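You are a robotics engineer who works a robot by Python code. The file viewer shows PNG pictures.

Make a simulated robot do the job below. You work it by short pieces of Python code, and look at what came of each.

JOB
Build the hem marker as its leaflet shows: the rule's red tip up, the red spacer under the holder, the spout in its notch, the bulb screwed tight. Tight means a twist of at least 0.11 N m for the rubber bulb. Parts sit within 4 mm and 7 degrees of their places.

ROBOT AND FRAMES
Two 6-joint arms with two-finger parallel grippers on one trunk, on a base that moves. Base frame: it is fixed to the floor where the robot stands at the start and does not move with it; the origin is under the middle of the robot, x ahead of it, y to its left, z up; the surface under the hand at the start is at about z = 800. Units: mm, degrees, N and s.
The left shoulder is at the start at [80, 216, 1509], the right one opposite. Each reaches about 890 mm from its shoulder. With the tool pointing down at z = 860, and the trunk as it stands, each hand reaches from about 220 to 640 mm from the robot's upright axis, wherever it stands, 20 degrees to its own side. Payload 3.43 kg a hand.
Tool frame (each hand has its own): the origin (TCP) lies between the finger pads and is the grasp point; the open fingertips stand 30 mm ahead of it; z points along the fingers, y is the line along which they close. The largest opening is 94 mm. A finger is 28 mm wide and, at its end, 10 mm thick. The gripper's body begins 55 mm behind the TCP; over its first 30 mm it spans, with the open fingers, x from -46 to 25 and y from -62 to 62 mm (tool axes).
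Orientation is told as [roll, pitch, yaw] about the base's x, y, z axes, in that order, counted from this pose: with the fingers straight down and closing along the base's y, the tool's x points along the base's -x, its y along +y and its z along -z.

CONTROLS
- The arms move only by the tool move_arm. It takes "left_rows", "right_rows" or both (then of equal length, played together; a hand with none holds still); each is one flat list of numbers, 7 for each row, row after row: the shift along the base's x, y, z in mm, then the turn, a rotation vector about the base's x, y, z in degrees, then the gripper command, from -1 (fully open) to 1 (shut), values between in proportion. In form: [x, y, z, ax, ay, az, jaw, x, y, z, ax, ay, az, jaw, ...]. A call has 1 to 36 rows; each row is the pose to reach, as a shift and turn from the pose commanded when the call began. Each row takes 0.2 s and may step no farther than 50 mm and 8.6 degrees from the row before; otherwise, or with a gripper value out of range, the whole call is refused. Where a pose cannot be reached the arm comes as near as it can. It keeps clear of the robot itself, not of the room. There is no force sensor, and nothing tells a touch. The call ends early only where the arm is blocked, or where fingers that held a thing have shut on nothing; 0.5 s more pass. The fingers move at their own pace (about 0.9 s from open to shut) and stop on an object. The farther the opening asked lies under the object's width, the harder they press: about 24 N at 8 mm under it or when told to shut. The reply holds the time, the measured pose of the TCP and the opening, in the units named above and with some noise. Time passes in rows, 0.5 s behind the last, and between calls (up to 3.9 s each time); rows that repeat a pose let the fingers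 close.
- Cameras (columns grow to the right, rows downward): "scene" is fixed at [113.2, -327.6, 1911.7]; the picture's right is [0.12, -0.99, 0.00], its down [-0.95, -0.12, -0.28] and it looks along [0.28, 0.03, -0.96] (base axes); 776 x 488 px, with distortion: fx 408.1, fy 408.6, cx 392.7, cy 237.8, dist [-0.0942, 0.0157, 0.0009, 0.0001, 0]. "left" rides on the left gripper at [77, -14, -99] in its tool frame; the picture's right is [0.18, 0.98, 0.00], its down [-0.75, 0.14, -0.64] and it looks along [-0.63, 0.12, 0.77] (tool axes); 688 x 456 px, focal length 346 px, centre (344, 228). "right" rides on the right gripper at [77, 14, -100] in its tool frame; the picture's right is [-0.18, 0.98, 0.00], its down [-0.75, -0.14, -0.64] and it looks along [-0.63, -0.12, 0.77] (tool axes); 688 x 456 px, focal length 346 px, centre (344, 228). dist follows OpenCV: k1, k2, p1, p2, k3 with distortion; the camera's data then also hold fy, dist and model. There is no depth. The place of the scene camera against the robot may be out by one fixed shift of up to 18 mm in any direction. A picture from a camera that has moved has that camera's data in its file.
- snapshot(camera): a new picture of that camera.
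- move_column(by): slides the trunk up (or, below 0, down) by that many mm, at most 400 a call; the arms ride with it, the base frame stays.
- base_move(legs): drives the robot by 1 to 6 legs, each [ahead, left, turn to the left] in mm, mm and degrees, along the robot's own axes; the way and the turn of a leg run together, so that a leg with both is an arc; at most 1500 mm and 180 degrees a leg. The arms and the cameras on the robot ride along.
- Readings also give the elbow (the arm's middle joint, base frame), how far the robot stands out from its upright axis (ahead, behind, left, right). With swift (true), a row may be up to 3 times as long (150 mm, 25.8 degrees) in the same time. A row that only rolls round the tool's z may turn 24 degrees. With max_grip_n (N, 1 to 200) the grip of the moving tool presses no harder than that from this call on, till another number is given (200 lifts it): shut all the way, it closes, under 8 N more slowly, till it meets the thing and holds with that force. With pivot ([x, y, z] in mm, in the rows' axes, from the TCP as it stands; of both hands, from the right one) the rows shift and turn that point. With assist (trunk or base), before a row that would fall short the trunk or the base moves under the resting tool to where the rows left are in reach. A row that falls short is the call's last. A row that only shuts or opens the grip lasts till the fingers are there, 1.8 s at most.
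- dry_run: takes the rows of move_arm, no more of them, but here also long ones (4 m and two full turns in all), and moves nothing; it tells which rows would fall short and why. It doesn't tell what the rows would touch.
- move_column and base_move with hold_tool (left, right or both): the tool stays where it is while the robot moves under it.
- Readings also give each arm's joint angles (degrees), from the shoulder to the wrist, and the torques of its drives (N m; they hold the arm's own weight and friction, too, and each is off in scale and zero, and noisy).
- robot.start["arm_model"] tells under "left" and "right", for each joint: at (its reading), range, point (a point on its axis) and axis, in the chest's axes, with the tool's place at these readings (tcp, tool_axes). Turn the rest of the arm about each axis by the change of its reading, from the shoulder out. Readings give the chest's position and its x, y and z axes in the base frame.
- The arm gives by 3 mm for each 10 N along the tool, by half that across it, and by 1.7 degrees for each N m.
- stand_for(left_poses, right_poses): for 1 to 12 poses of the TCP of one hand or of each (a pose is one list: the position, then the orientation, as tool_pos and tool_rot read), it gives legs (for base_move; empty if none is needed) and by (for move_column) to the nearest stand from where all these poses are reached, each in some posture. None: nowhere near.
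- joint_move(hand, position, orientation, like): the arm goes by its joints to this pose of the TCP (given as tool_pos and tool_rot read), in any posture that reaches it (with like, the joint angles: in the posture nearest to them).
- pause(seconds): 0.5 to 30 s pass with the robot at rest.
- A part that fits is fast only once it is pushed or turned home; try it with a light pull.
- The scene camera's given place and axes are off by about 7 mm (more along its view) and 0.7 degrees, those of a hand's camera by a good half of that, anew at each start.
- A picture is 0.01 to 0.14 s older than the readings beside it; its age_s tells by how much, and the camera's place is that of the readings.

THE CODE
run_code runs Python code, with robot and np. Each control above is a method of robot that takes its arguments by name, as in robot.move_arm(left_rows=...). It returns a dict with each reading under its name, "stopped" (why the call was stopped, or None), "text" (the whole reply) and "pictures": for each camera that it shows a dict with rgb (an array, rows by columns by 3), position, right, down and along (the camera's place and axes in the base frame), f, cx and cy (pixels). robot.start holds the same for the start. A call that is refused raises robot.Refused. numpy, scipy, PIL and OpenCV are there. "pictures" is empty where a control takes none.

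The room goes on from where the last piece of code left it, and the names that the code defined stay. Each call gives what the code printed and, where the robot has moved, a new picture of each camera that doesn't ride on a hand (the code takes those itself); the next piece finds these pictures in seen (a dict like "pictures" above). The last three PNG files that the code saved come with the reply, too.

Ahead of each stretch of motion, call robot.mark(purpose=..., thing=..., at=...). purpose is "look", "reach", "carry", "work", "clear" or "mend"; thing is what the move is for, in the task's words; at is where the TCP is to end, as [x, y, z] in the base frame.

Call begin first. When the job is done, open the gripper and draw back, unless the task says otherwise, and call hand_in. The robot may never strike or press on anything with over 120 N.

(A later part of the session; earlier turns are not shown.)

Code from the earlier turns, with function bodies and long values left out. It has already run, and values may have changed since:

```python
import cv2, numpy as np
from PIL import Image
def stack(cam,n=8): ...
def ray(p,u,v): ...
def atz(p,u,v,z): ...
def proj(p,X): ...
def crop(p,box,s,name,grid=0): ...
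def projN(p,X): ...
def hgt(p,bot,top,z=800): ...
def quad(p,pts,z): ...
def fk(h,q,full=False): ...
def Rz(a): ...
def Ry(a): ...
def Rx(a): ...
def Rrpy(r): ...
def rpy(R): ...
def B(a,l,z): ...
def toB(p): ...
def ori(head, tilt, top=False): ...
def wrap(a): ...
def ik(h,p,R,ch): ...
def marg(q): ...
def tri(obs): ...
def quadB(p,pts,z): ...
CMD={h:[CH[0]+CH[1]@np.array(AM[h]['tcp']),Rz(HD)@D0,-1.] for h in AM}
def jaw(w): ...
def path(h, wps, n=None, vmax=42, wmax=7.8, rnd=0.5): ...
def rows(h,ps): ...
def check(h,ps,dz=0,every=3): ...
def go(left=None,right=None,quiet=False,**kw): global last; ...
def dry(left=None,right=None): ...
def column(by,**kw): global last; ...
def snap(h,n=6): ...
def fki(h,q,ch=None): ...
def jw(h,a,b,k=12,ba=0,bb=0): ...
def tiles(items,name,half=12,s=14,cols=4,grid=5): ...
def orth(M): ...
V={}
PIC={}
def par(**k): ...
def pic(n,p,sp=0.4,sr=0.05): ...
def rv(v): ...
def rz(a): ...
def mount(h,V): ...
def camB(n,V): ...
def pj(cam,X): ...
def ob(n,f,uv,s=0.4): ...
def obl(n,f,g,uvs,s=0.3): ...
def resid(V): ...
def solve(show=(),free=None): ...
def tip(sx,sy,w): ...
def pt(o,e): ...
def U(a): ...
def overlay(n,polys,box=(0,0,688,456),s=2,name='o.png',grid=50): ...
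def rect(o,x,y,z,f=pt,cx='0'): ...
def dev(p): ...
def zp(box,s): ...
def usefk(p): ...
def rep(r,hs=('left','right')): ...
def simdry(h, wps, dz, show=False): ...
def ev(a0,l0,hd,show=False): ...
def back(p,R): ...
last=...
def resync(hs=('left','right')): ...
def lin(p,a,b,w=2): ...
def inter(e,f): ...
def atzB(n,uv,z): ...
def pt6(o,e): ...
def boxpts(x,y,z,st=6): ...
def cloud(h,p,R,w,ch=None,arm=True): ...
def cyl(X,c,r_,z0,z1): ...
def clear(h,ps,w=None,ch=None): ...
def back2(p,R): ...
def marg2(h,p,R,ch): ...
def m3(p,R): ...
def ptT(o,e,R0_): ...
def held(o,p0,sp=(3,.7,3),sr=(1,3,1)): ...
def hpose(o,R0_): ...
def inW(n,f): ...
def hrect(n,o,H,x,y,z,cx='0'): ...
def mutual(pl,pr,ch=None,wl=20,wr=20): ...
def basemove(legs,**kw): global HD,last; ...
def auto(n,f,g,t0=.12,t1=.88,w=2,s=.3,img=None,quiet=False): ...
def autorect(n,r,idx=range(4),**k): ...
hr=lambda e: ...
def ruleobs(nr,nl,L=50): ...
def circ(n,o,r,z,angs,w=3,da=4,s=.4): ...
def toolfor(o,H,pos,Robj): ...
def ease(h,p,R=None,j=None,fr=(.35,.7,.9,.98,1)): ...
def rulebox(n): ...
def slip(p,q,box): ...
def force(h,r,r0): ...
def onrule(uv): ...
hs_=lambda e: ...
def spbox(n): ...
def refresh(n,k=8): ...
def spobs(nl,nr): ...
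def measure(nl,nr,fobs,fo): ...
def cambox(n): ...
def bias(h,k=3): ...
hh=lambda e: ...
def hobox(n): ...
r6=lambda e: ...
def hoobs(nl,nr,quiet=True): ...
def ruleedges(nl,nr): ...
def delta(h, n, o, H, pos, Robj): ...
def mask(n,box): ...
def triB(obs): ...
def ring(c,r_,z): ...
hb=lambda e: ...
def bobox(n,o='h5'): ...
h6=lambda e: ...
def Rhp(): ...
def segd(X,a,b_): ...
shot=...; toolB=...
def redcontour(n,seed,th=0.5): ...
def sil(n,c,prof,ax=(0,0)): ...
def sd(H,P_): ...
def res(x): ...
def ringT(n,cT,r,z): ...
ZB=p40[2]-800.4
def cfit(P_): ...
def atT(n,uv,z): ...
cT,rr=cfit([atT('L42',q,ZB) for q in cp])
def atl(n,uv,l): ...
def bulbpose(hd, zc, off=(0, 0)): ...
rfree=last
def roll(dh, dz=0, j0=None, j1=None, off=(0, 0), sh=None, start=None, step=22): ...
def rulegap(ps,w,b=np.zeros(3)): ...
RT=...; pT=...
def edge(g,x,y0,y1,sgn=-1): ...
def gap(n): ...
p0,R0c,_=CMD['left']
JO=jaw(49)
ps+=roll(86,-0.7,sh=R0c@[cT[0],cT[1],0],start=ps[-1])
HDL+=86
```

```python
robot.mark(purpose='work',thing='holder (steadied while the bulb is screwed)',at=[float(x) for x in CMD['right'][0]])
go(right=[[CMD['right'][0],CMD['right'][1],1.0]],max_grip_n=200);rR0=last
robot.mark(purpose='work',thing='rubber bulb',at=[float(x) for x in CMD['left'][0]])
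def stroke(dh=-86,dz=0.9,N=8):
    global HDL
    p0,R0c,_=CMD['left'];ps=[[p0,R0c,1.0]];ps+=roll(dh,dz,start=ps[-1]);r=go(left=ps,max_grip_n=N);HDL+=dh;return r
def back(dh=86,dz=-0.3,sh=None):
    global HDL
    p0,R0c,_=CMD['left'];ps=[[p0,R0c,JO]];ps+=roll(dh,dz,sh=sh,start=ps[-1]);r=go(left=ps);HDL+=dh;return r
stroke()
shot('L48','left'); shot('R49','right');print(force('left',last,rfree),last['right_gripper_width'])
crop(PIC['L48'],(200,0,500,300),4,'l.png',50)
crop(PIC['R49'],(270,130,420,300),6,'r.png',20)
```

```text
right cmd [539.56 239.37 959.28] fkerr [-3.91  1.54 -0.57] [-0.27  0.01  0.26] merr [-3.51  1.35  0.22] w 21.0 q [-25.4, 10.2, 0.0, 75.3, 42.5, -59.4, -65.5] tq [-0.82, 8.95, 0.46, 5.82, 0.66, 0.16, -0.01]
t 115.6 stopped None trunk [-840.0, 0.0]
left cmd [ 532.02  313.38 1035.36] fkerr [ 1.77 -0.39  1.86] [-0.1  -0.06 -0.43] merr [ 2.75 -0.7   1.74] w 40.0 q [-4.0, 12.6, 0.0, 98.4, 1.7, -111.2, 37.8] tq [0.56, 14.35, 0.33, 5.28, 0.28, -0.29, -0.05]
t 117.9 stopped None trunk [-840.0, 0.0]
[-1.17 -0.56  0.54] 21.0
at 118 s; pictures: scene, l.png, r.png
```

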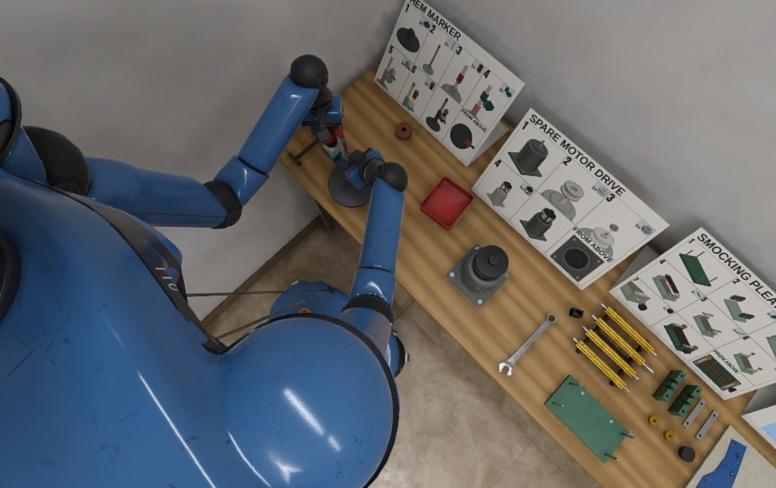

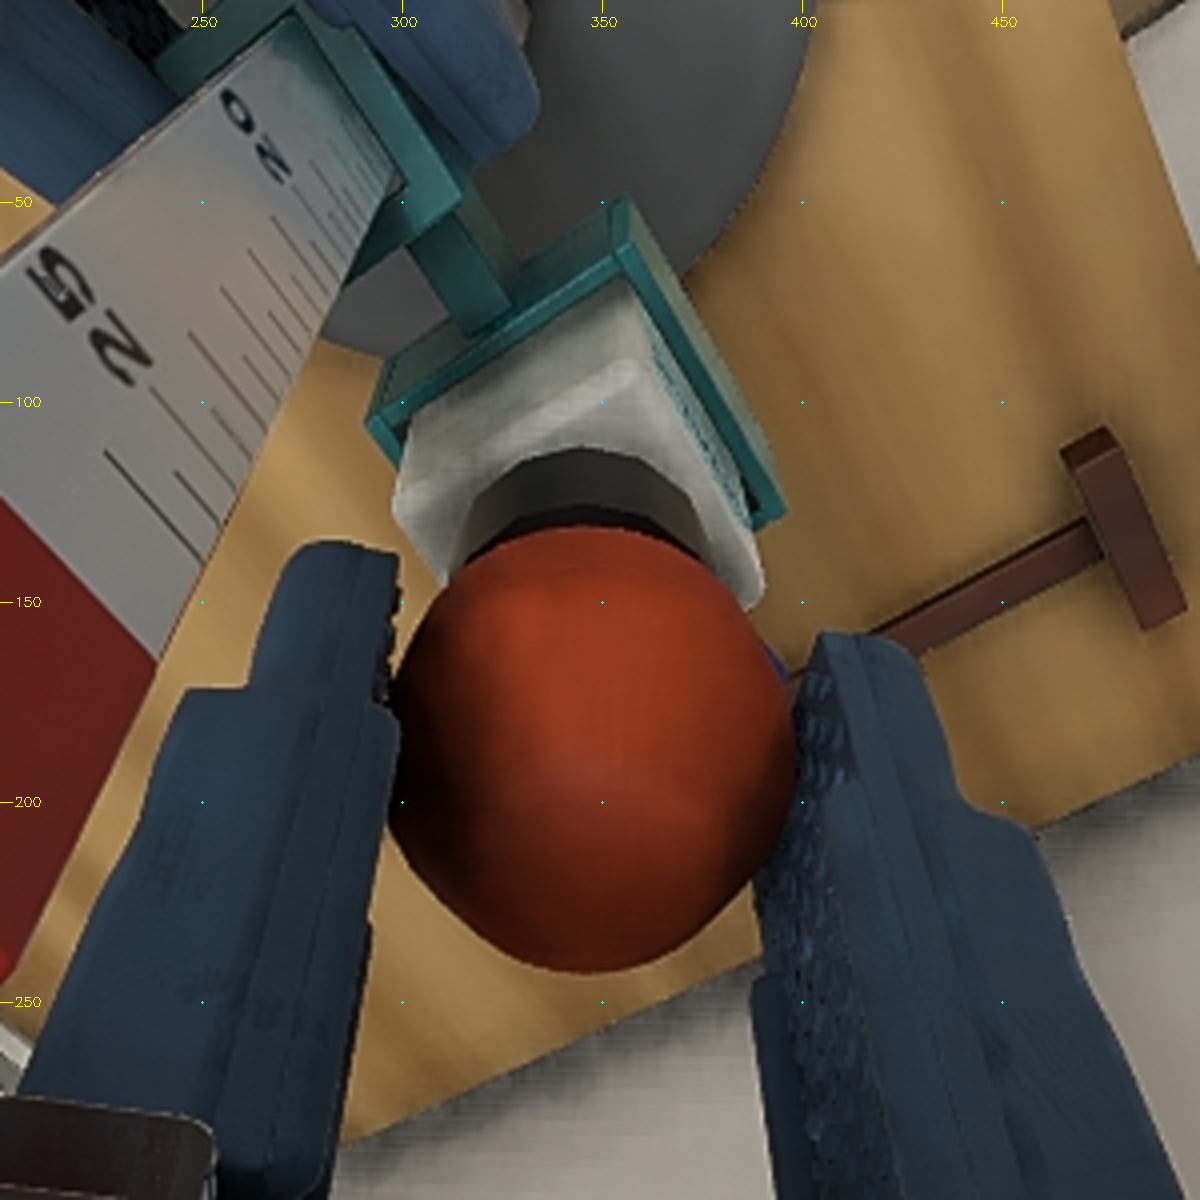

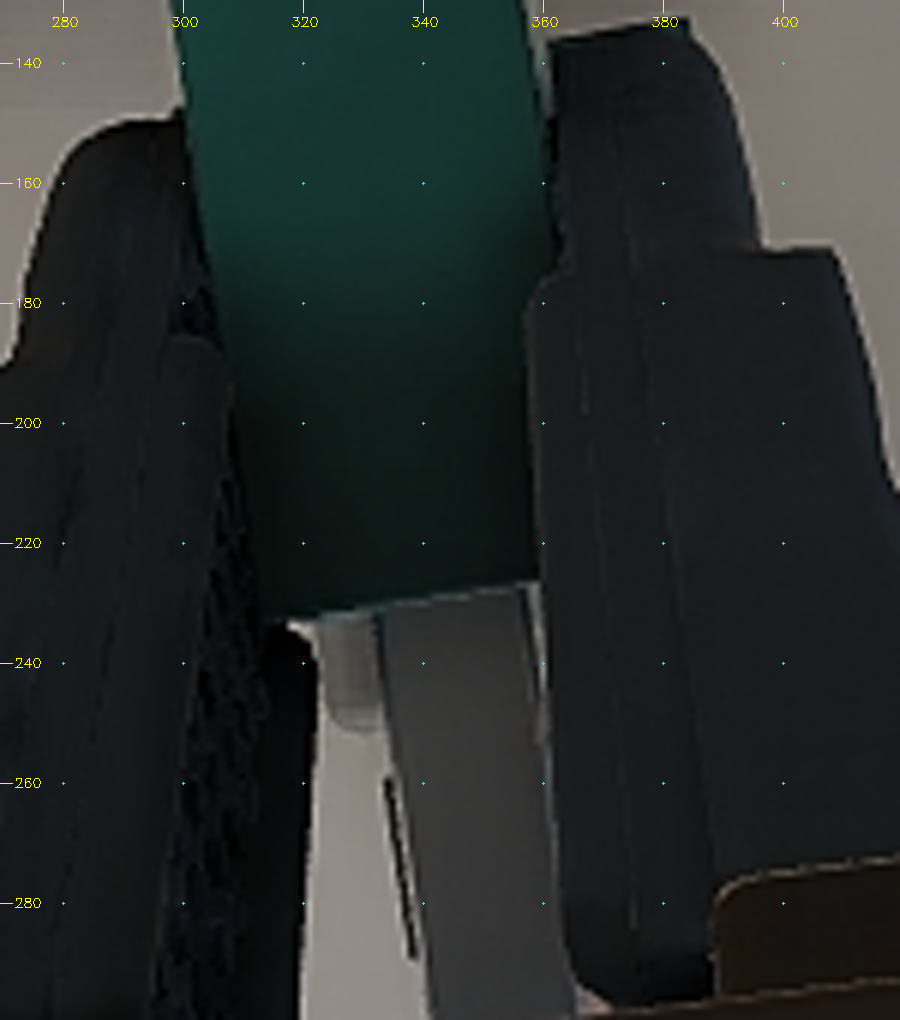

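```python
NS=[49]
def cycle(dh=86,dz=1.0,up=0.5,N=8,sh=None,fw=None):
    global HDL
    fw=dh if fw is None else fw
    p0,R0c,_=CMD['left'];ps=[[p0,R0c,JO]];ps+=roll(dh,-up,sh=sh,start=ps[-1]);ps+=[[ps[-1][0],ps[-1][1],1.0]];ps+=roll(-fw,dz,start=ps[-1])
    r=go(left=ps,max_grip_n=N);HDL+=dh-fw;return r
def look():
    k=NS[0];NS[0]+=1;shot(f'L{k}','left');shot(f'R{k+1}','right');print('F',force('left',last,rfree),'right',last['right_gripper_width'],last['right_joint torques'])
    a=np.hstack([PIC[f'L{i}']['rgb'][35:165,280:410] for i in (k-1,k)]).astype(float)
    Image.fromarray(cv2.resize((255*(a/255)**.7).astype(np.uint8),None,fx=6,fy=6,interpolation=cv2.INTER_CUBIC)).save('l.png')
    a=np.hstack([PIC[f'R{i}']['rgb'][222:300,315:350] for i in range(max(47,k-3),k+2)])
    Image.fromarray(cv2.resize(a,None,fx=9,fy=9,interpolation=cv2.INTER_CUBIC)).save('r.png')
cycle();look()
```

```text
left cmd [ 532.02  313.37 1034.86] fkerr [ 2.09 -0.06  2.33] [ 0.19 -0.11 -0.22] merr [2.62 0.11 2.34] w 40.0 q [-4.1, 12.6, 0.0, 98.4, 1.4, -111.1, 38.0] tq [0.04, 14.11, 0.47, 5.27, 0.22, -0.26, 0.04]
t 122.0 stopped None trunk [-840.0, 0.0]
F [-1.06 -0.49  0.23] right 21.0 [0.13, 9.0, 0.35, 5.05, 0.36, 0.11, 0.0]
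at 122 s; pictures: scene, l.png, r.png
```

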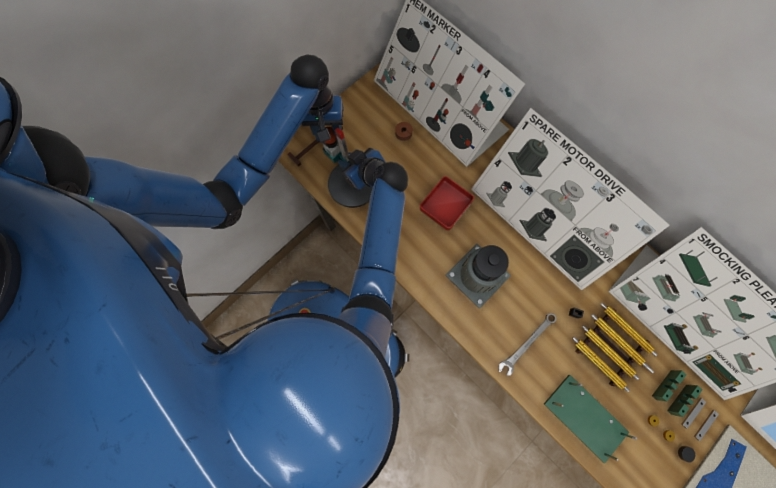

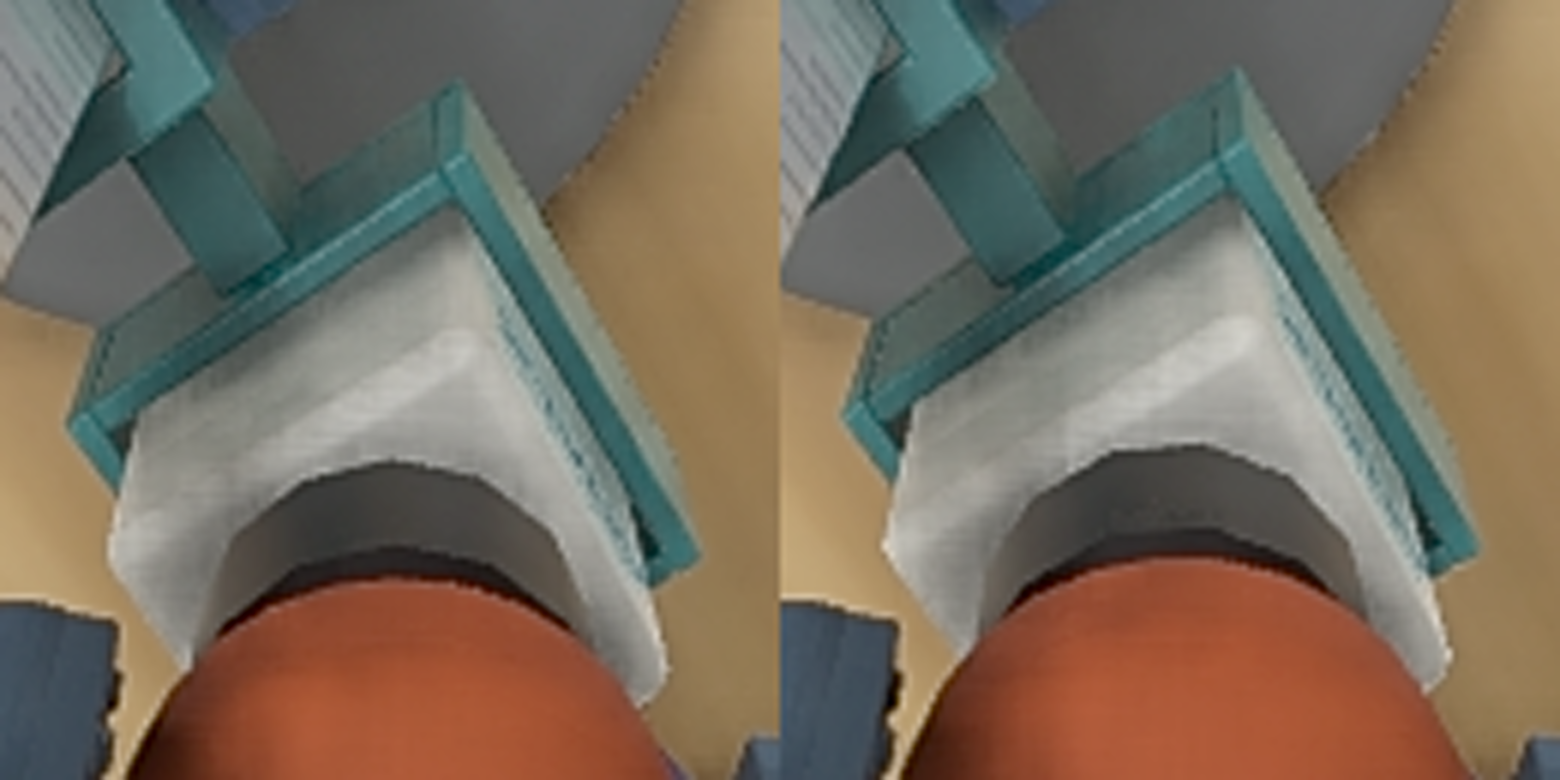

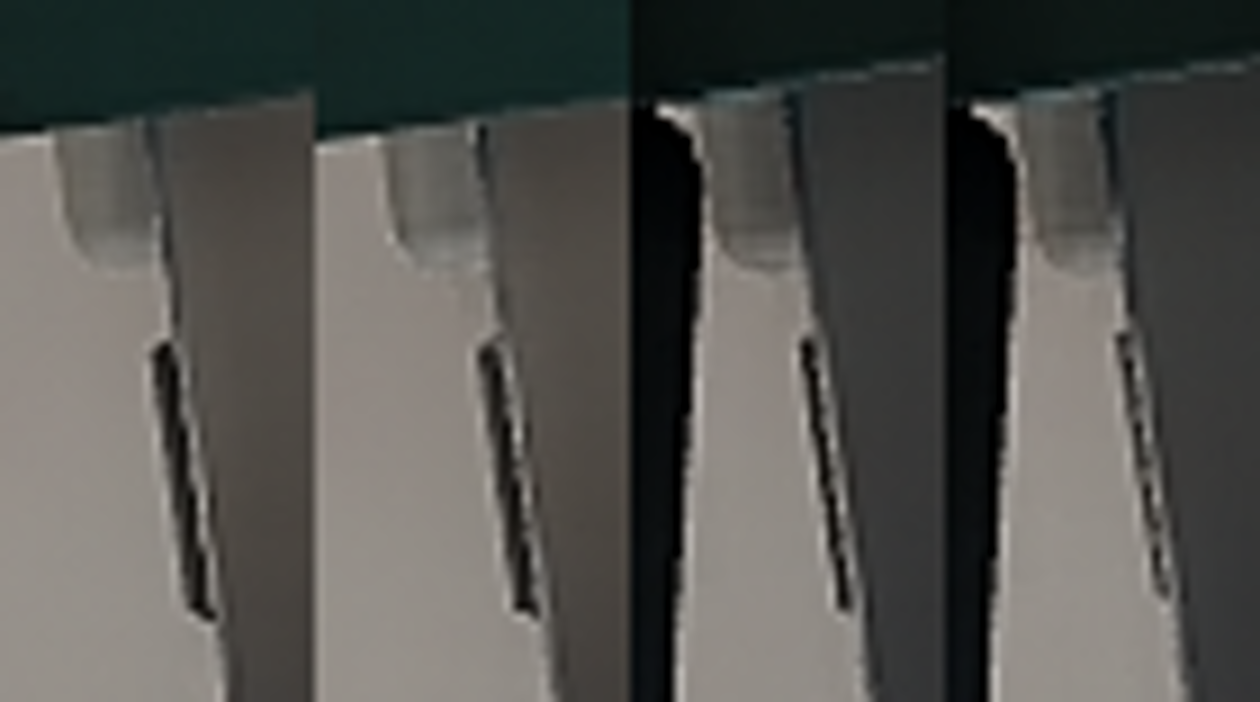

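```python
cycle(up=0.3);look()
```

```text
left cmd [ 532.02  313.35 1034.16] fkerr [ 1.4  -0.09  1.77] [-0.01 -0.04 -0.09] merr [ 1.39 -1.37  1.84] w 40.1 q [-4.0, 12.5, 0.0, 98.3, 1.6, -111.0, 38.1] tq [0.27, 13.68, 0.35, 5.4, 0.27, -0.04, -0.12]
t 126.1 stopped None trunk [-840.0, 0.0]
F [-0.06 -0.48 -0.41] right 21.0 [-0.11, 8.78, 0.21, 5.14, 0.24, 0.15, -0.02]
at 126 s; pictures: scene, l.png, r.png
```

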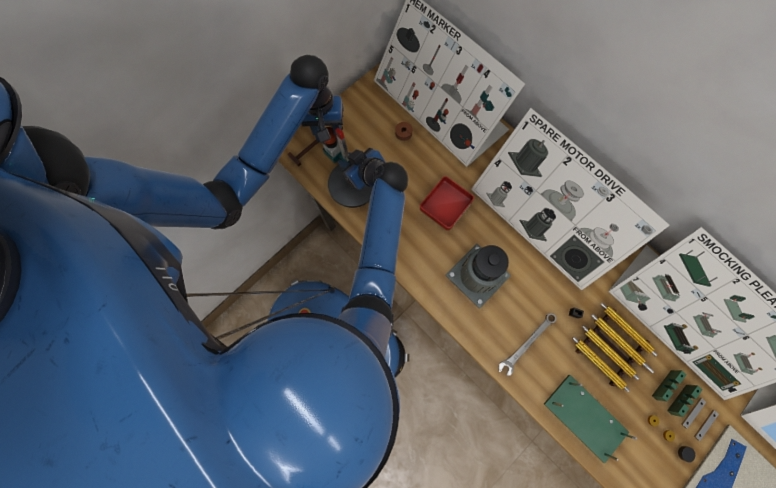

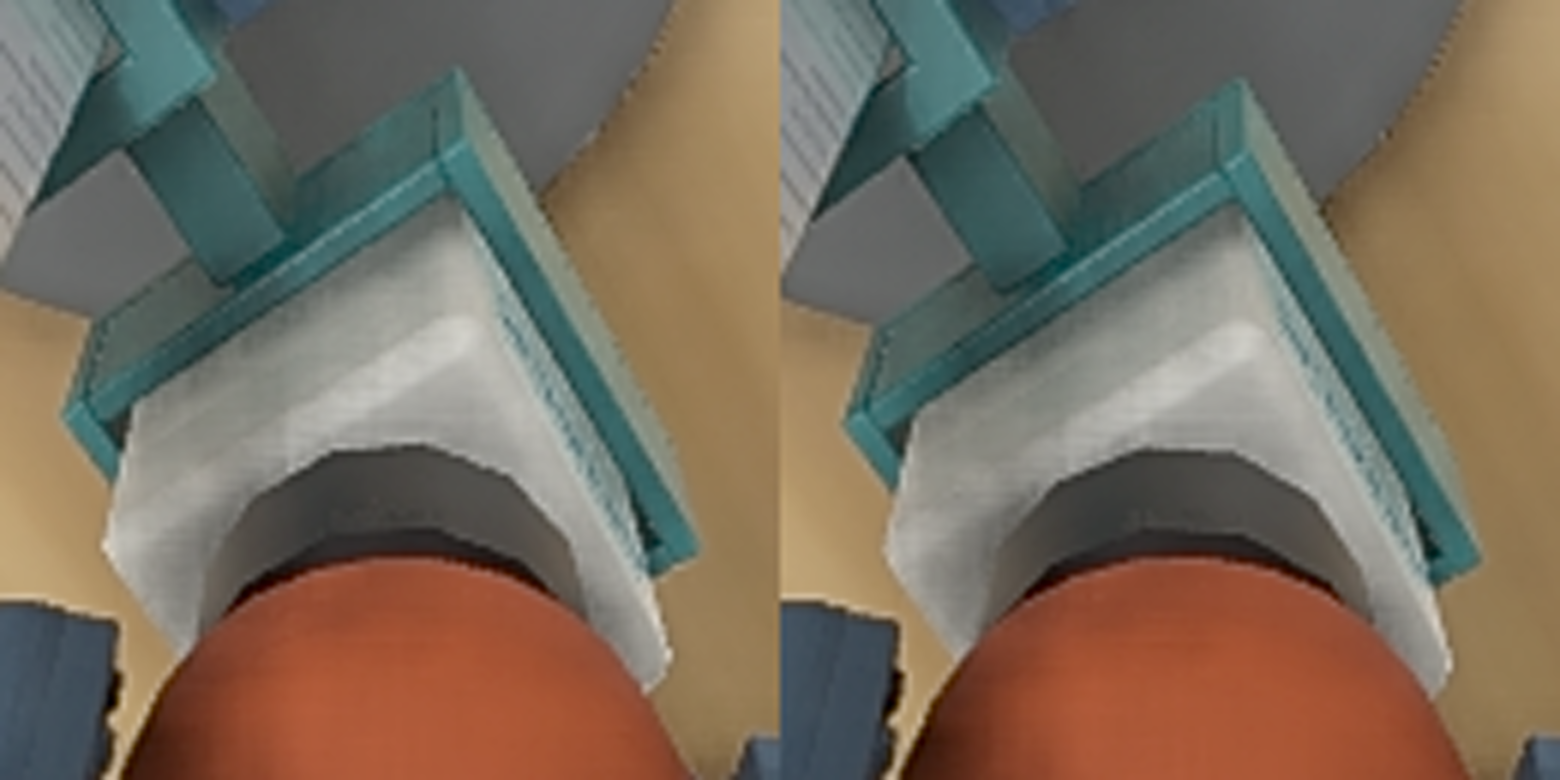

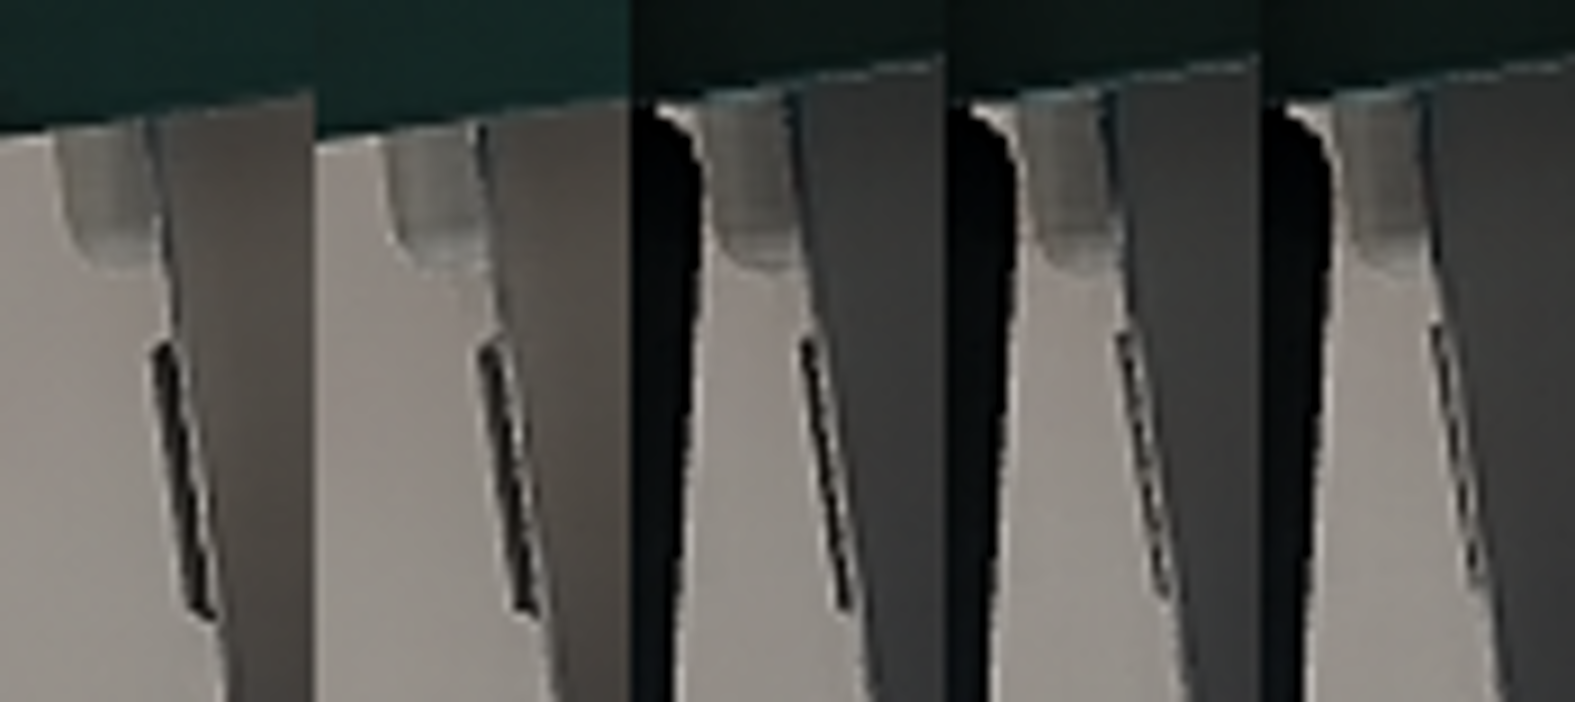

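```python
cycle(up=0.3);look()
```

```text
left cmd [ 532.02  313.34 1033.46] fkerr [2.54 0.44 1.92] [ 0.13 -0.33 -0.25] merr [ 1.42 -1.07  2.54] w 40.1 q [-4.0, 12.5, 0.0, 98.2, 1.5, -110.6, 37.9] tq [0.24, 13.05, 0.35, 4.3, 0.22, -0.31, -0.11]
t 130.2 stopped None trunk [-840.0, 0.0]
F [-1.26 -0.5  -2.54] right 21.0 [-0.04, 9.1, 0.45, 4.81, 0.24, 0.14, 0.07]
at 130 s; pictures: scene, l.png, r.png
```

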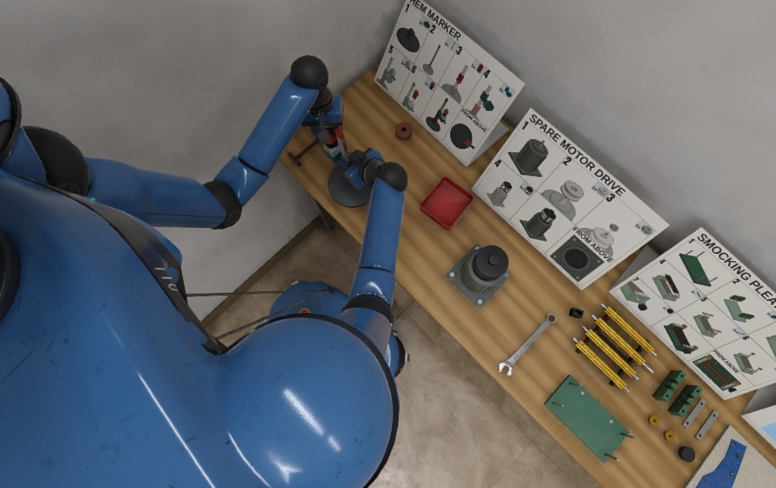

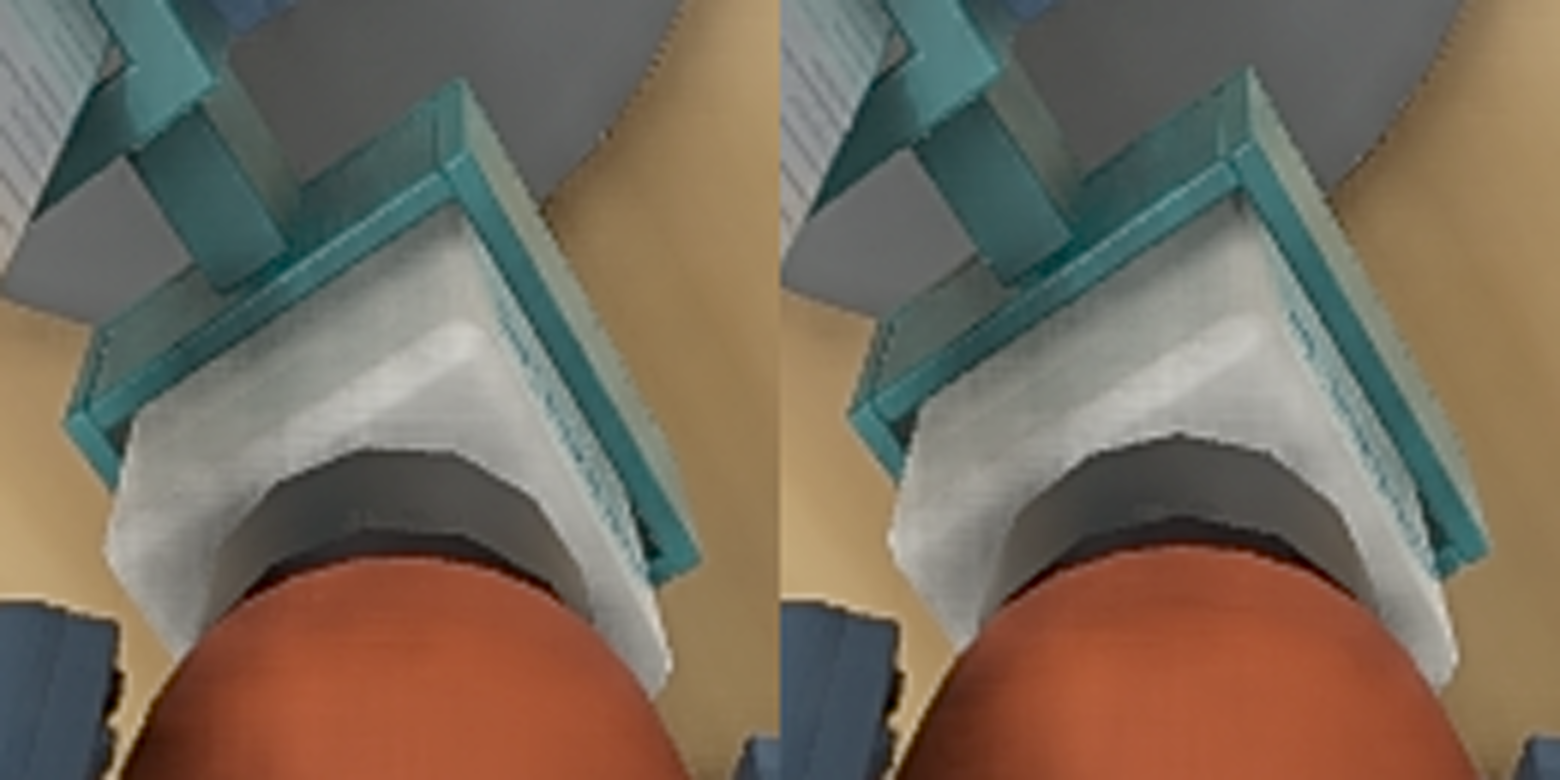

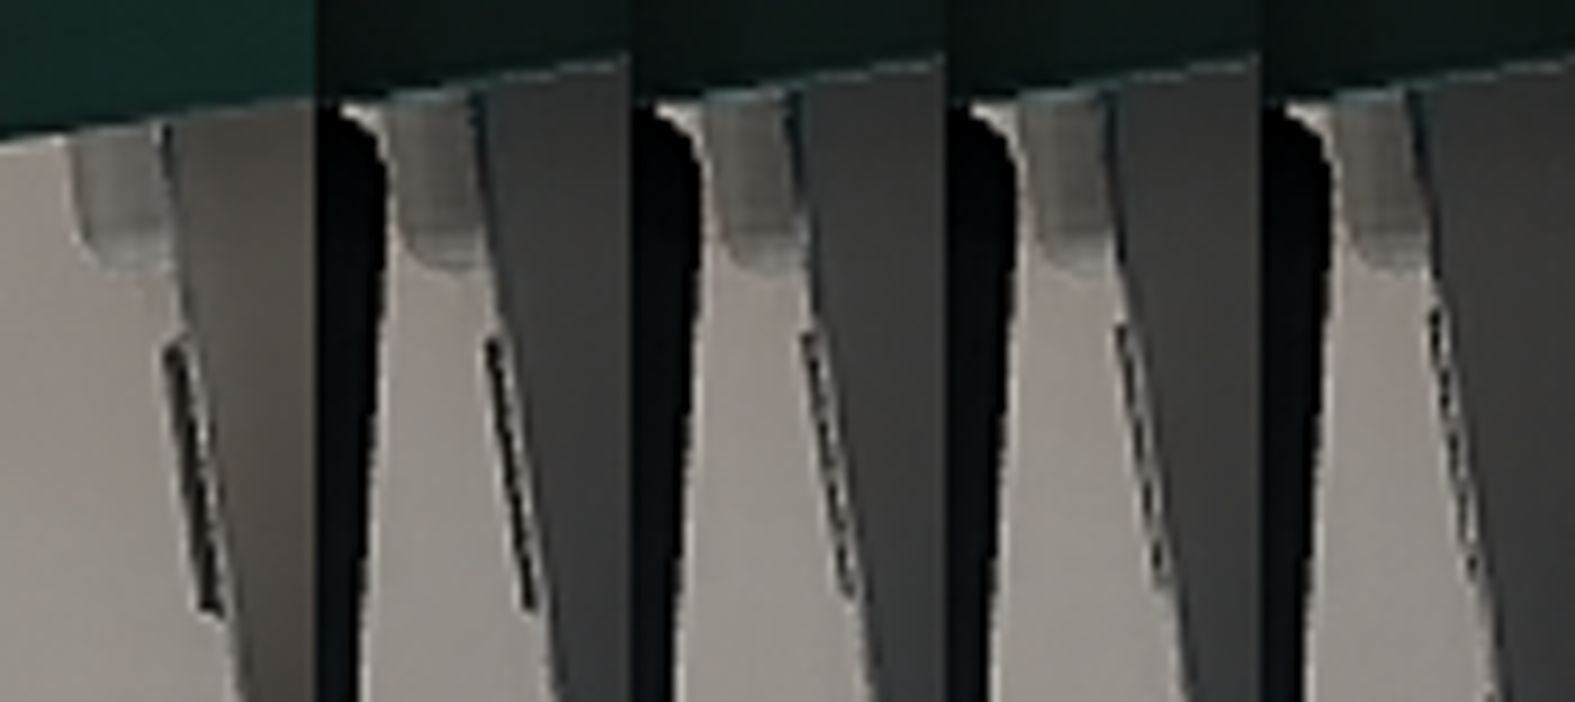

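```python
cycle(up=0.2);look()
```

```text
left cmd [ 532.02  313.31 1032.66] fkerr [2.25 0.75 2.51] [ 0.24 -0.42 -0.51] merr [ 1.67 -0.72  1.64] w 40.0 q [-4.0, 12.4, 0.0, 98.3, 1.4, -110.5, 37.6] tq [-0.95, 12.18, 0.41, 4.62, 0.48, -0.28, -0.09]
t 134.5 stopped None trunk [-840.0, 0.0]
F [-0.99 -2.07 -2.52] right 21.0 [0.13, 8.81, 0.4, 5.09, 0.34, 0.43, 0.0]
at 134 s; pictures: scene, l.png, r.png
```

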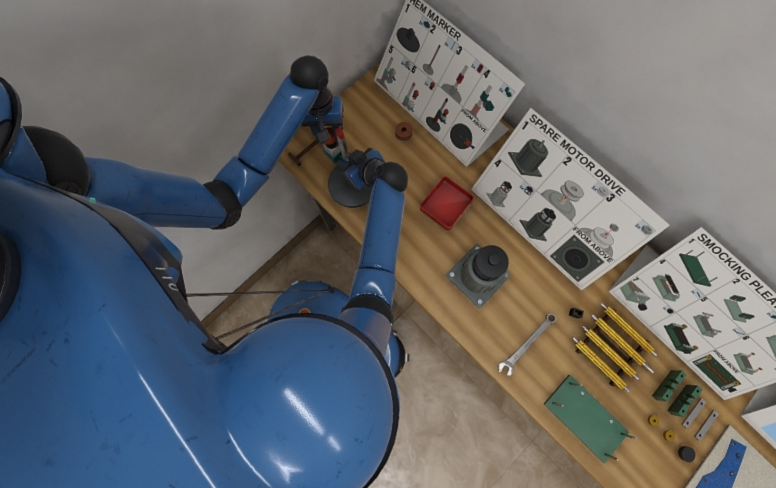

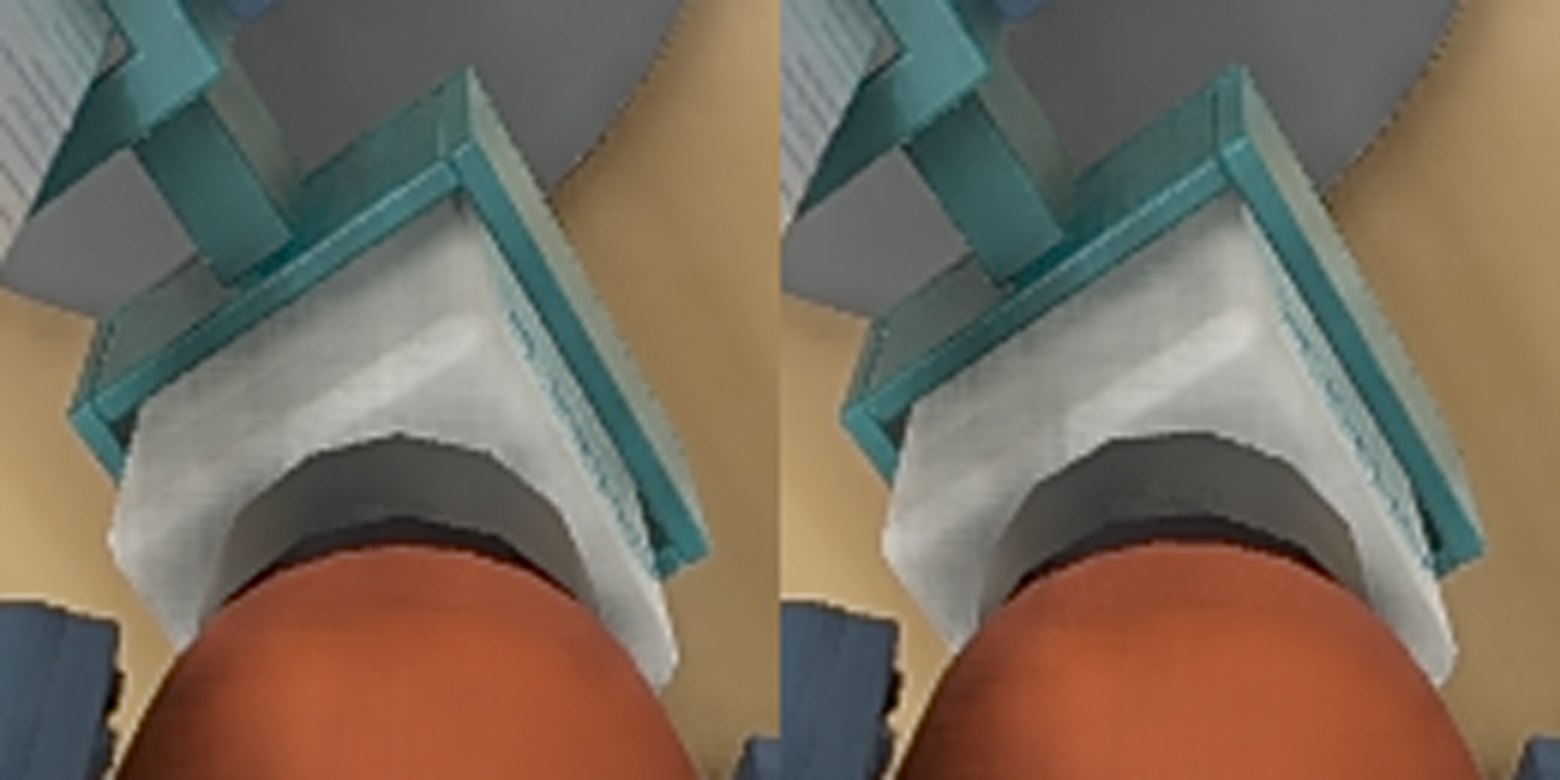

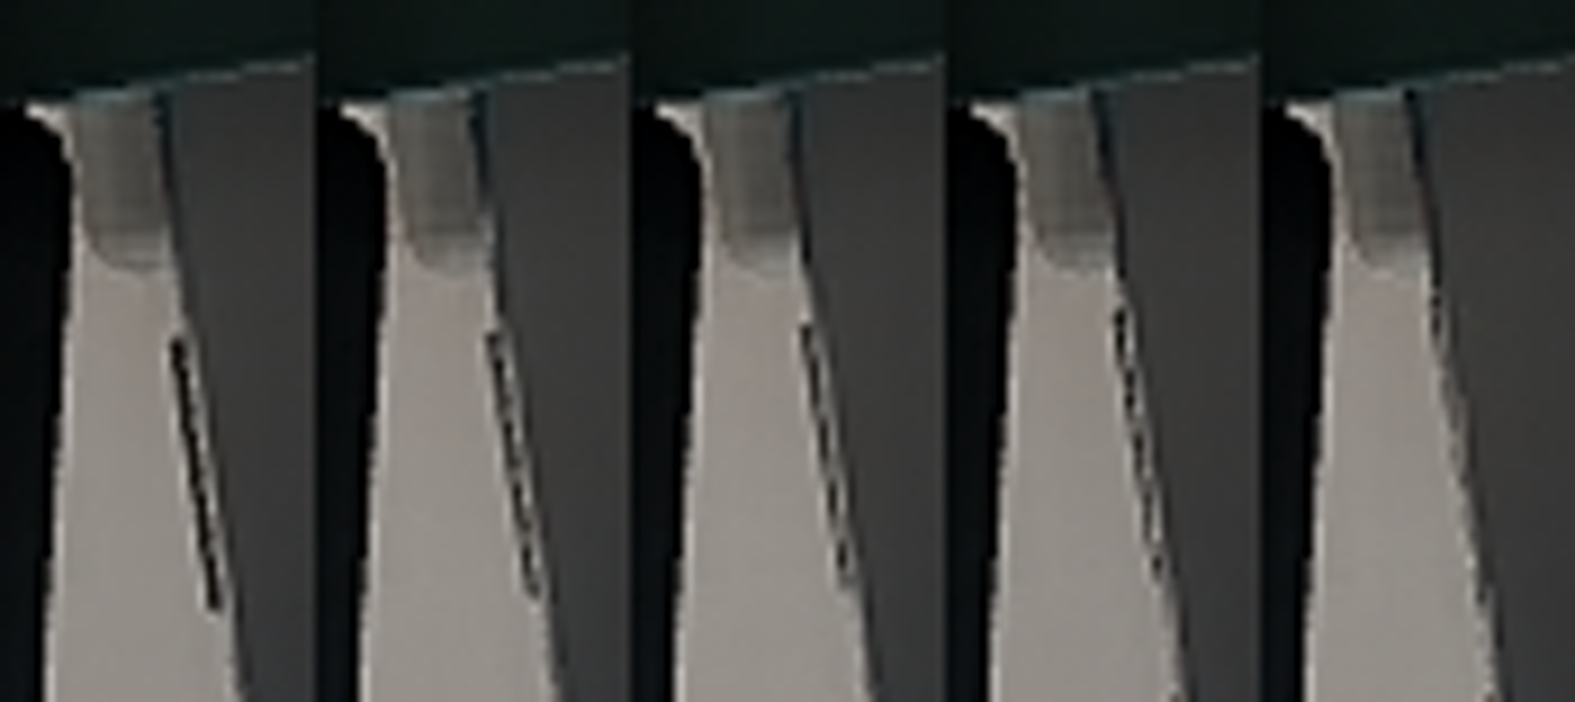

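```python
cycle(dz=0.8,up=0.1);look()
```

```text
left cmd [ 532.02  313.3  1031.96] fkerr [ 2.05 -0.76  1.78] [ 0.17 -0.01 -0.01] merr [ 1.86 -0.94  1.04] w 40.0 q [-4.2, 12.5, 0.0, 97.9, 1.4, -110.6, 38.3] tq [-0.45, 16.01, 0.36, 5.75, 0.4, -0.04, 0.0]
t 138.4 stopped None trunk [-840.0, 0.0]
F [ 0.24 -1.24  1.98] right 21.0 [0.09, 8.88, 0.41, 5.03, 0.25, 0.21, -0.07]
at 138 s; pictures: scene, l.png, r.png
```

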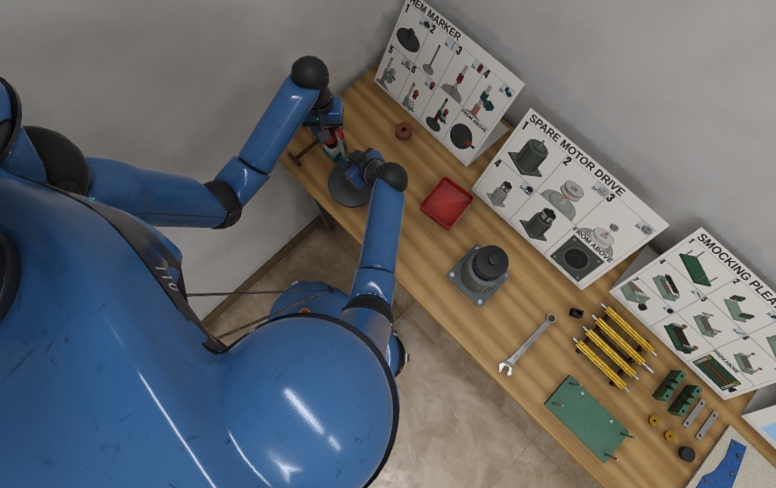

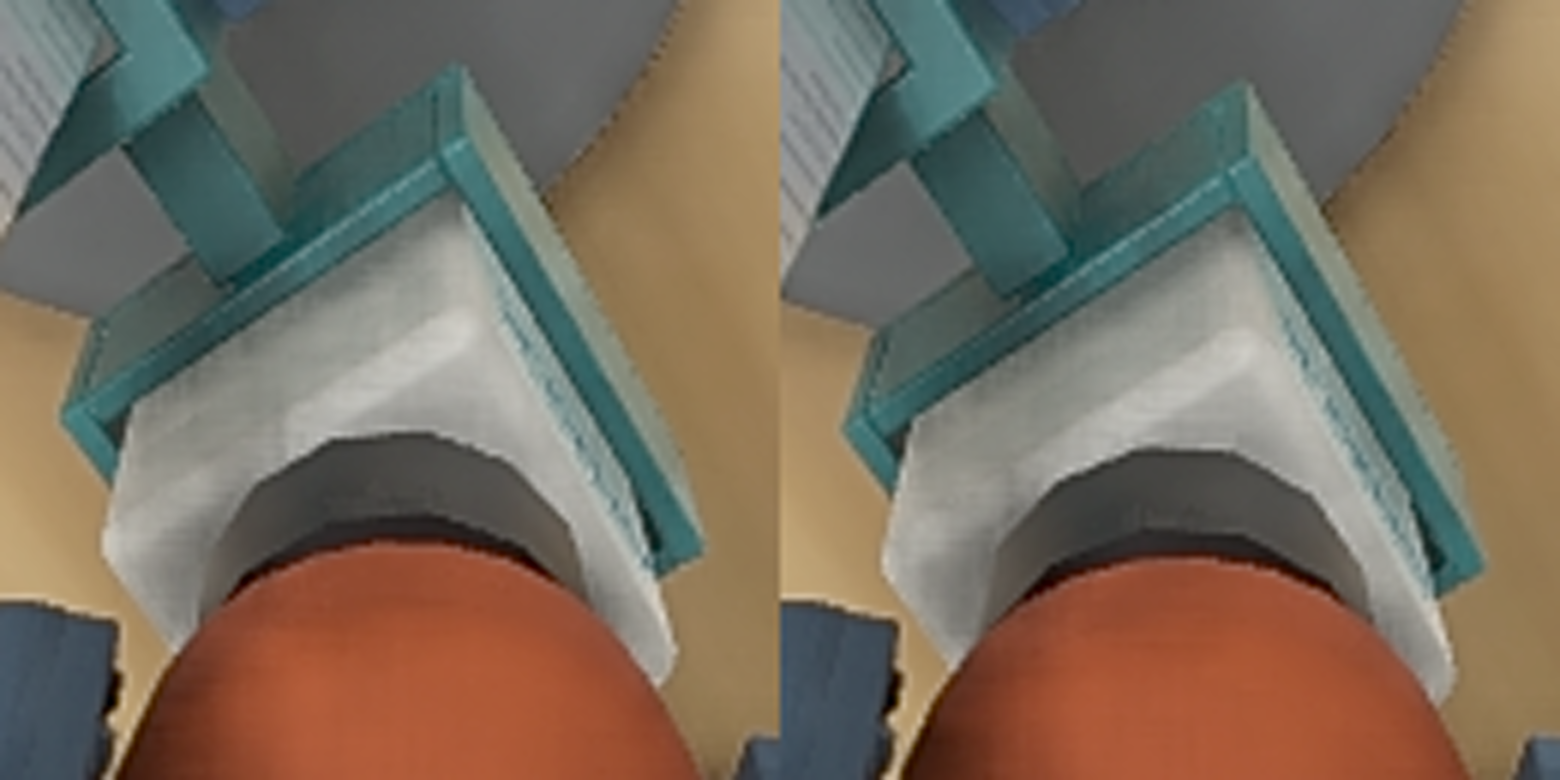

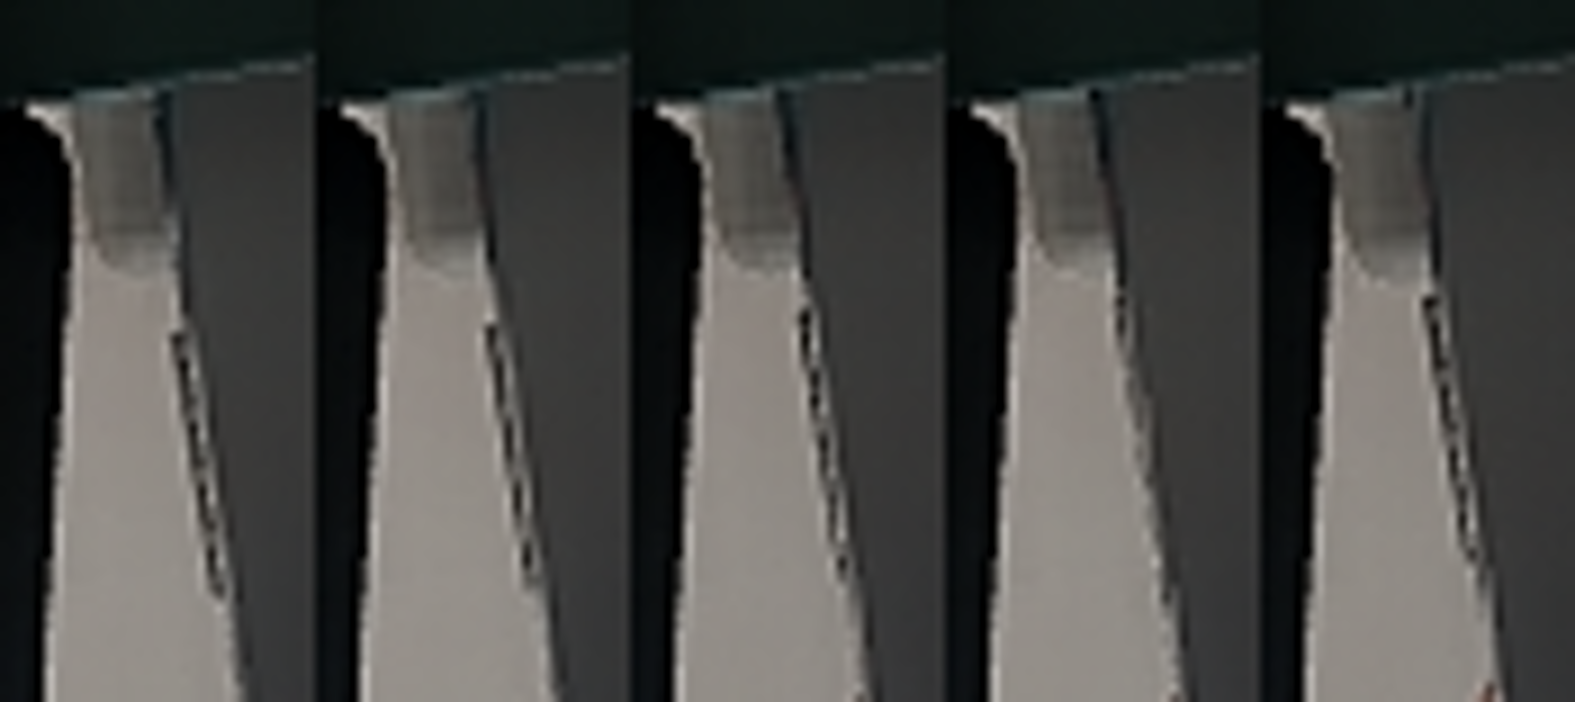

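```python
cycle(dz=1.2,up=0.4);look()
```

```text
left cmd [ 532.02  313.27 1031.16] fkerr [2.18 0.09 1.86] [ 0.02 -0.24 -0.07] merr [ 3.3  -1.43  2.34] w 40.2 q [-4.0, 12.4, 0.0, 97.9, 1.6, -110.3, 38.1] tq [-0.01, 14.34, 0.41, 4.67, 0.07, -0.17, -0.12]
t 142.5 stopped None trunk [-840.0, 0.0]
F [-0.62  0.19 -1.26] right 21.0 [0.05, 9.38, 0.72, 4.64, 0.24, 0.23, 0.04]
at 142 s; pictures: scene, l.png, r.png
```

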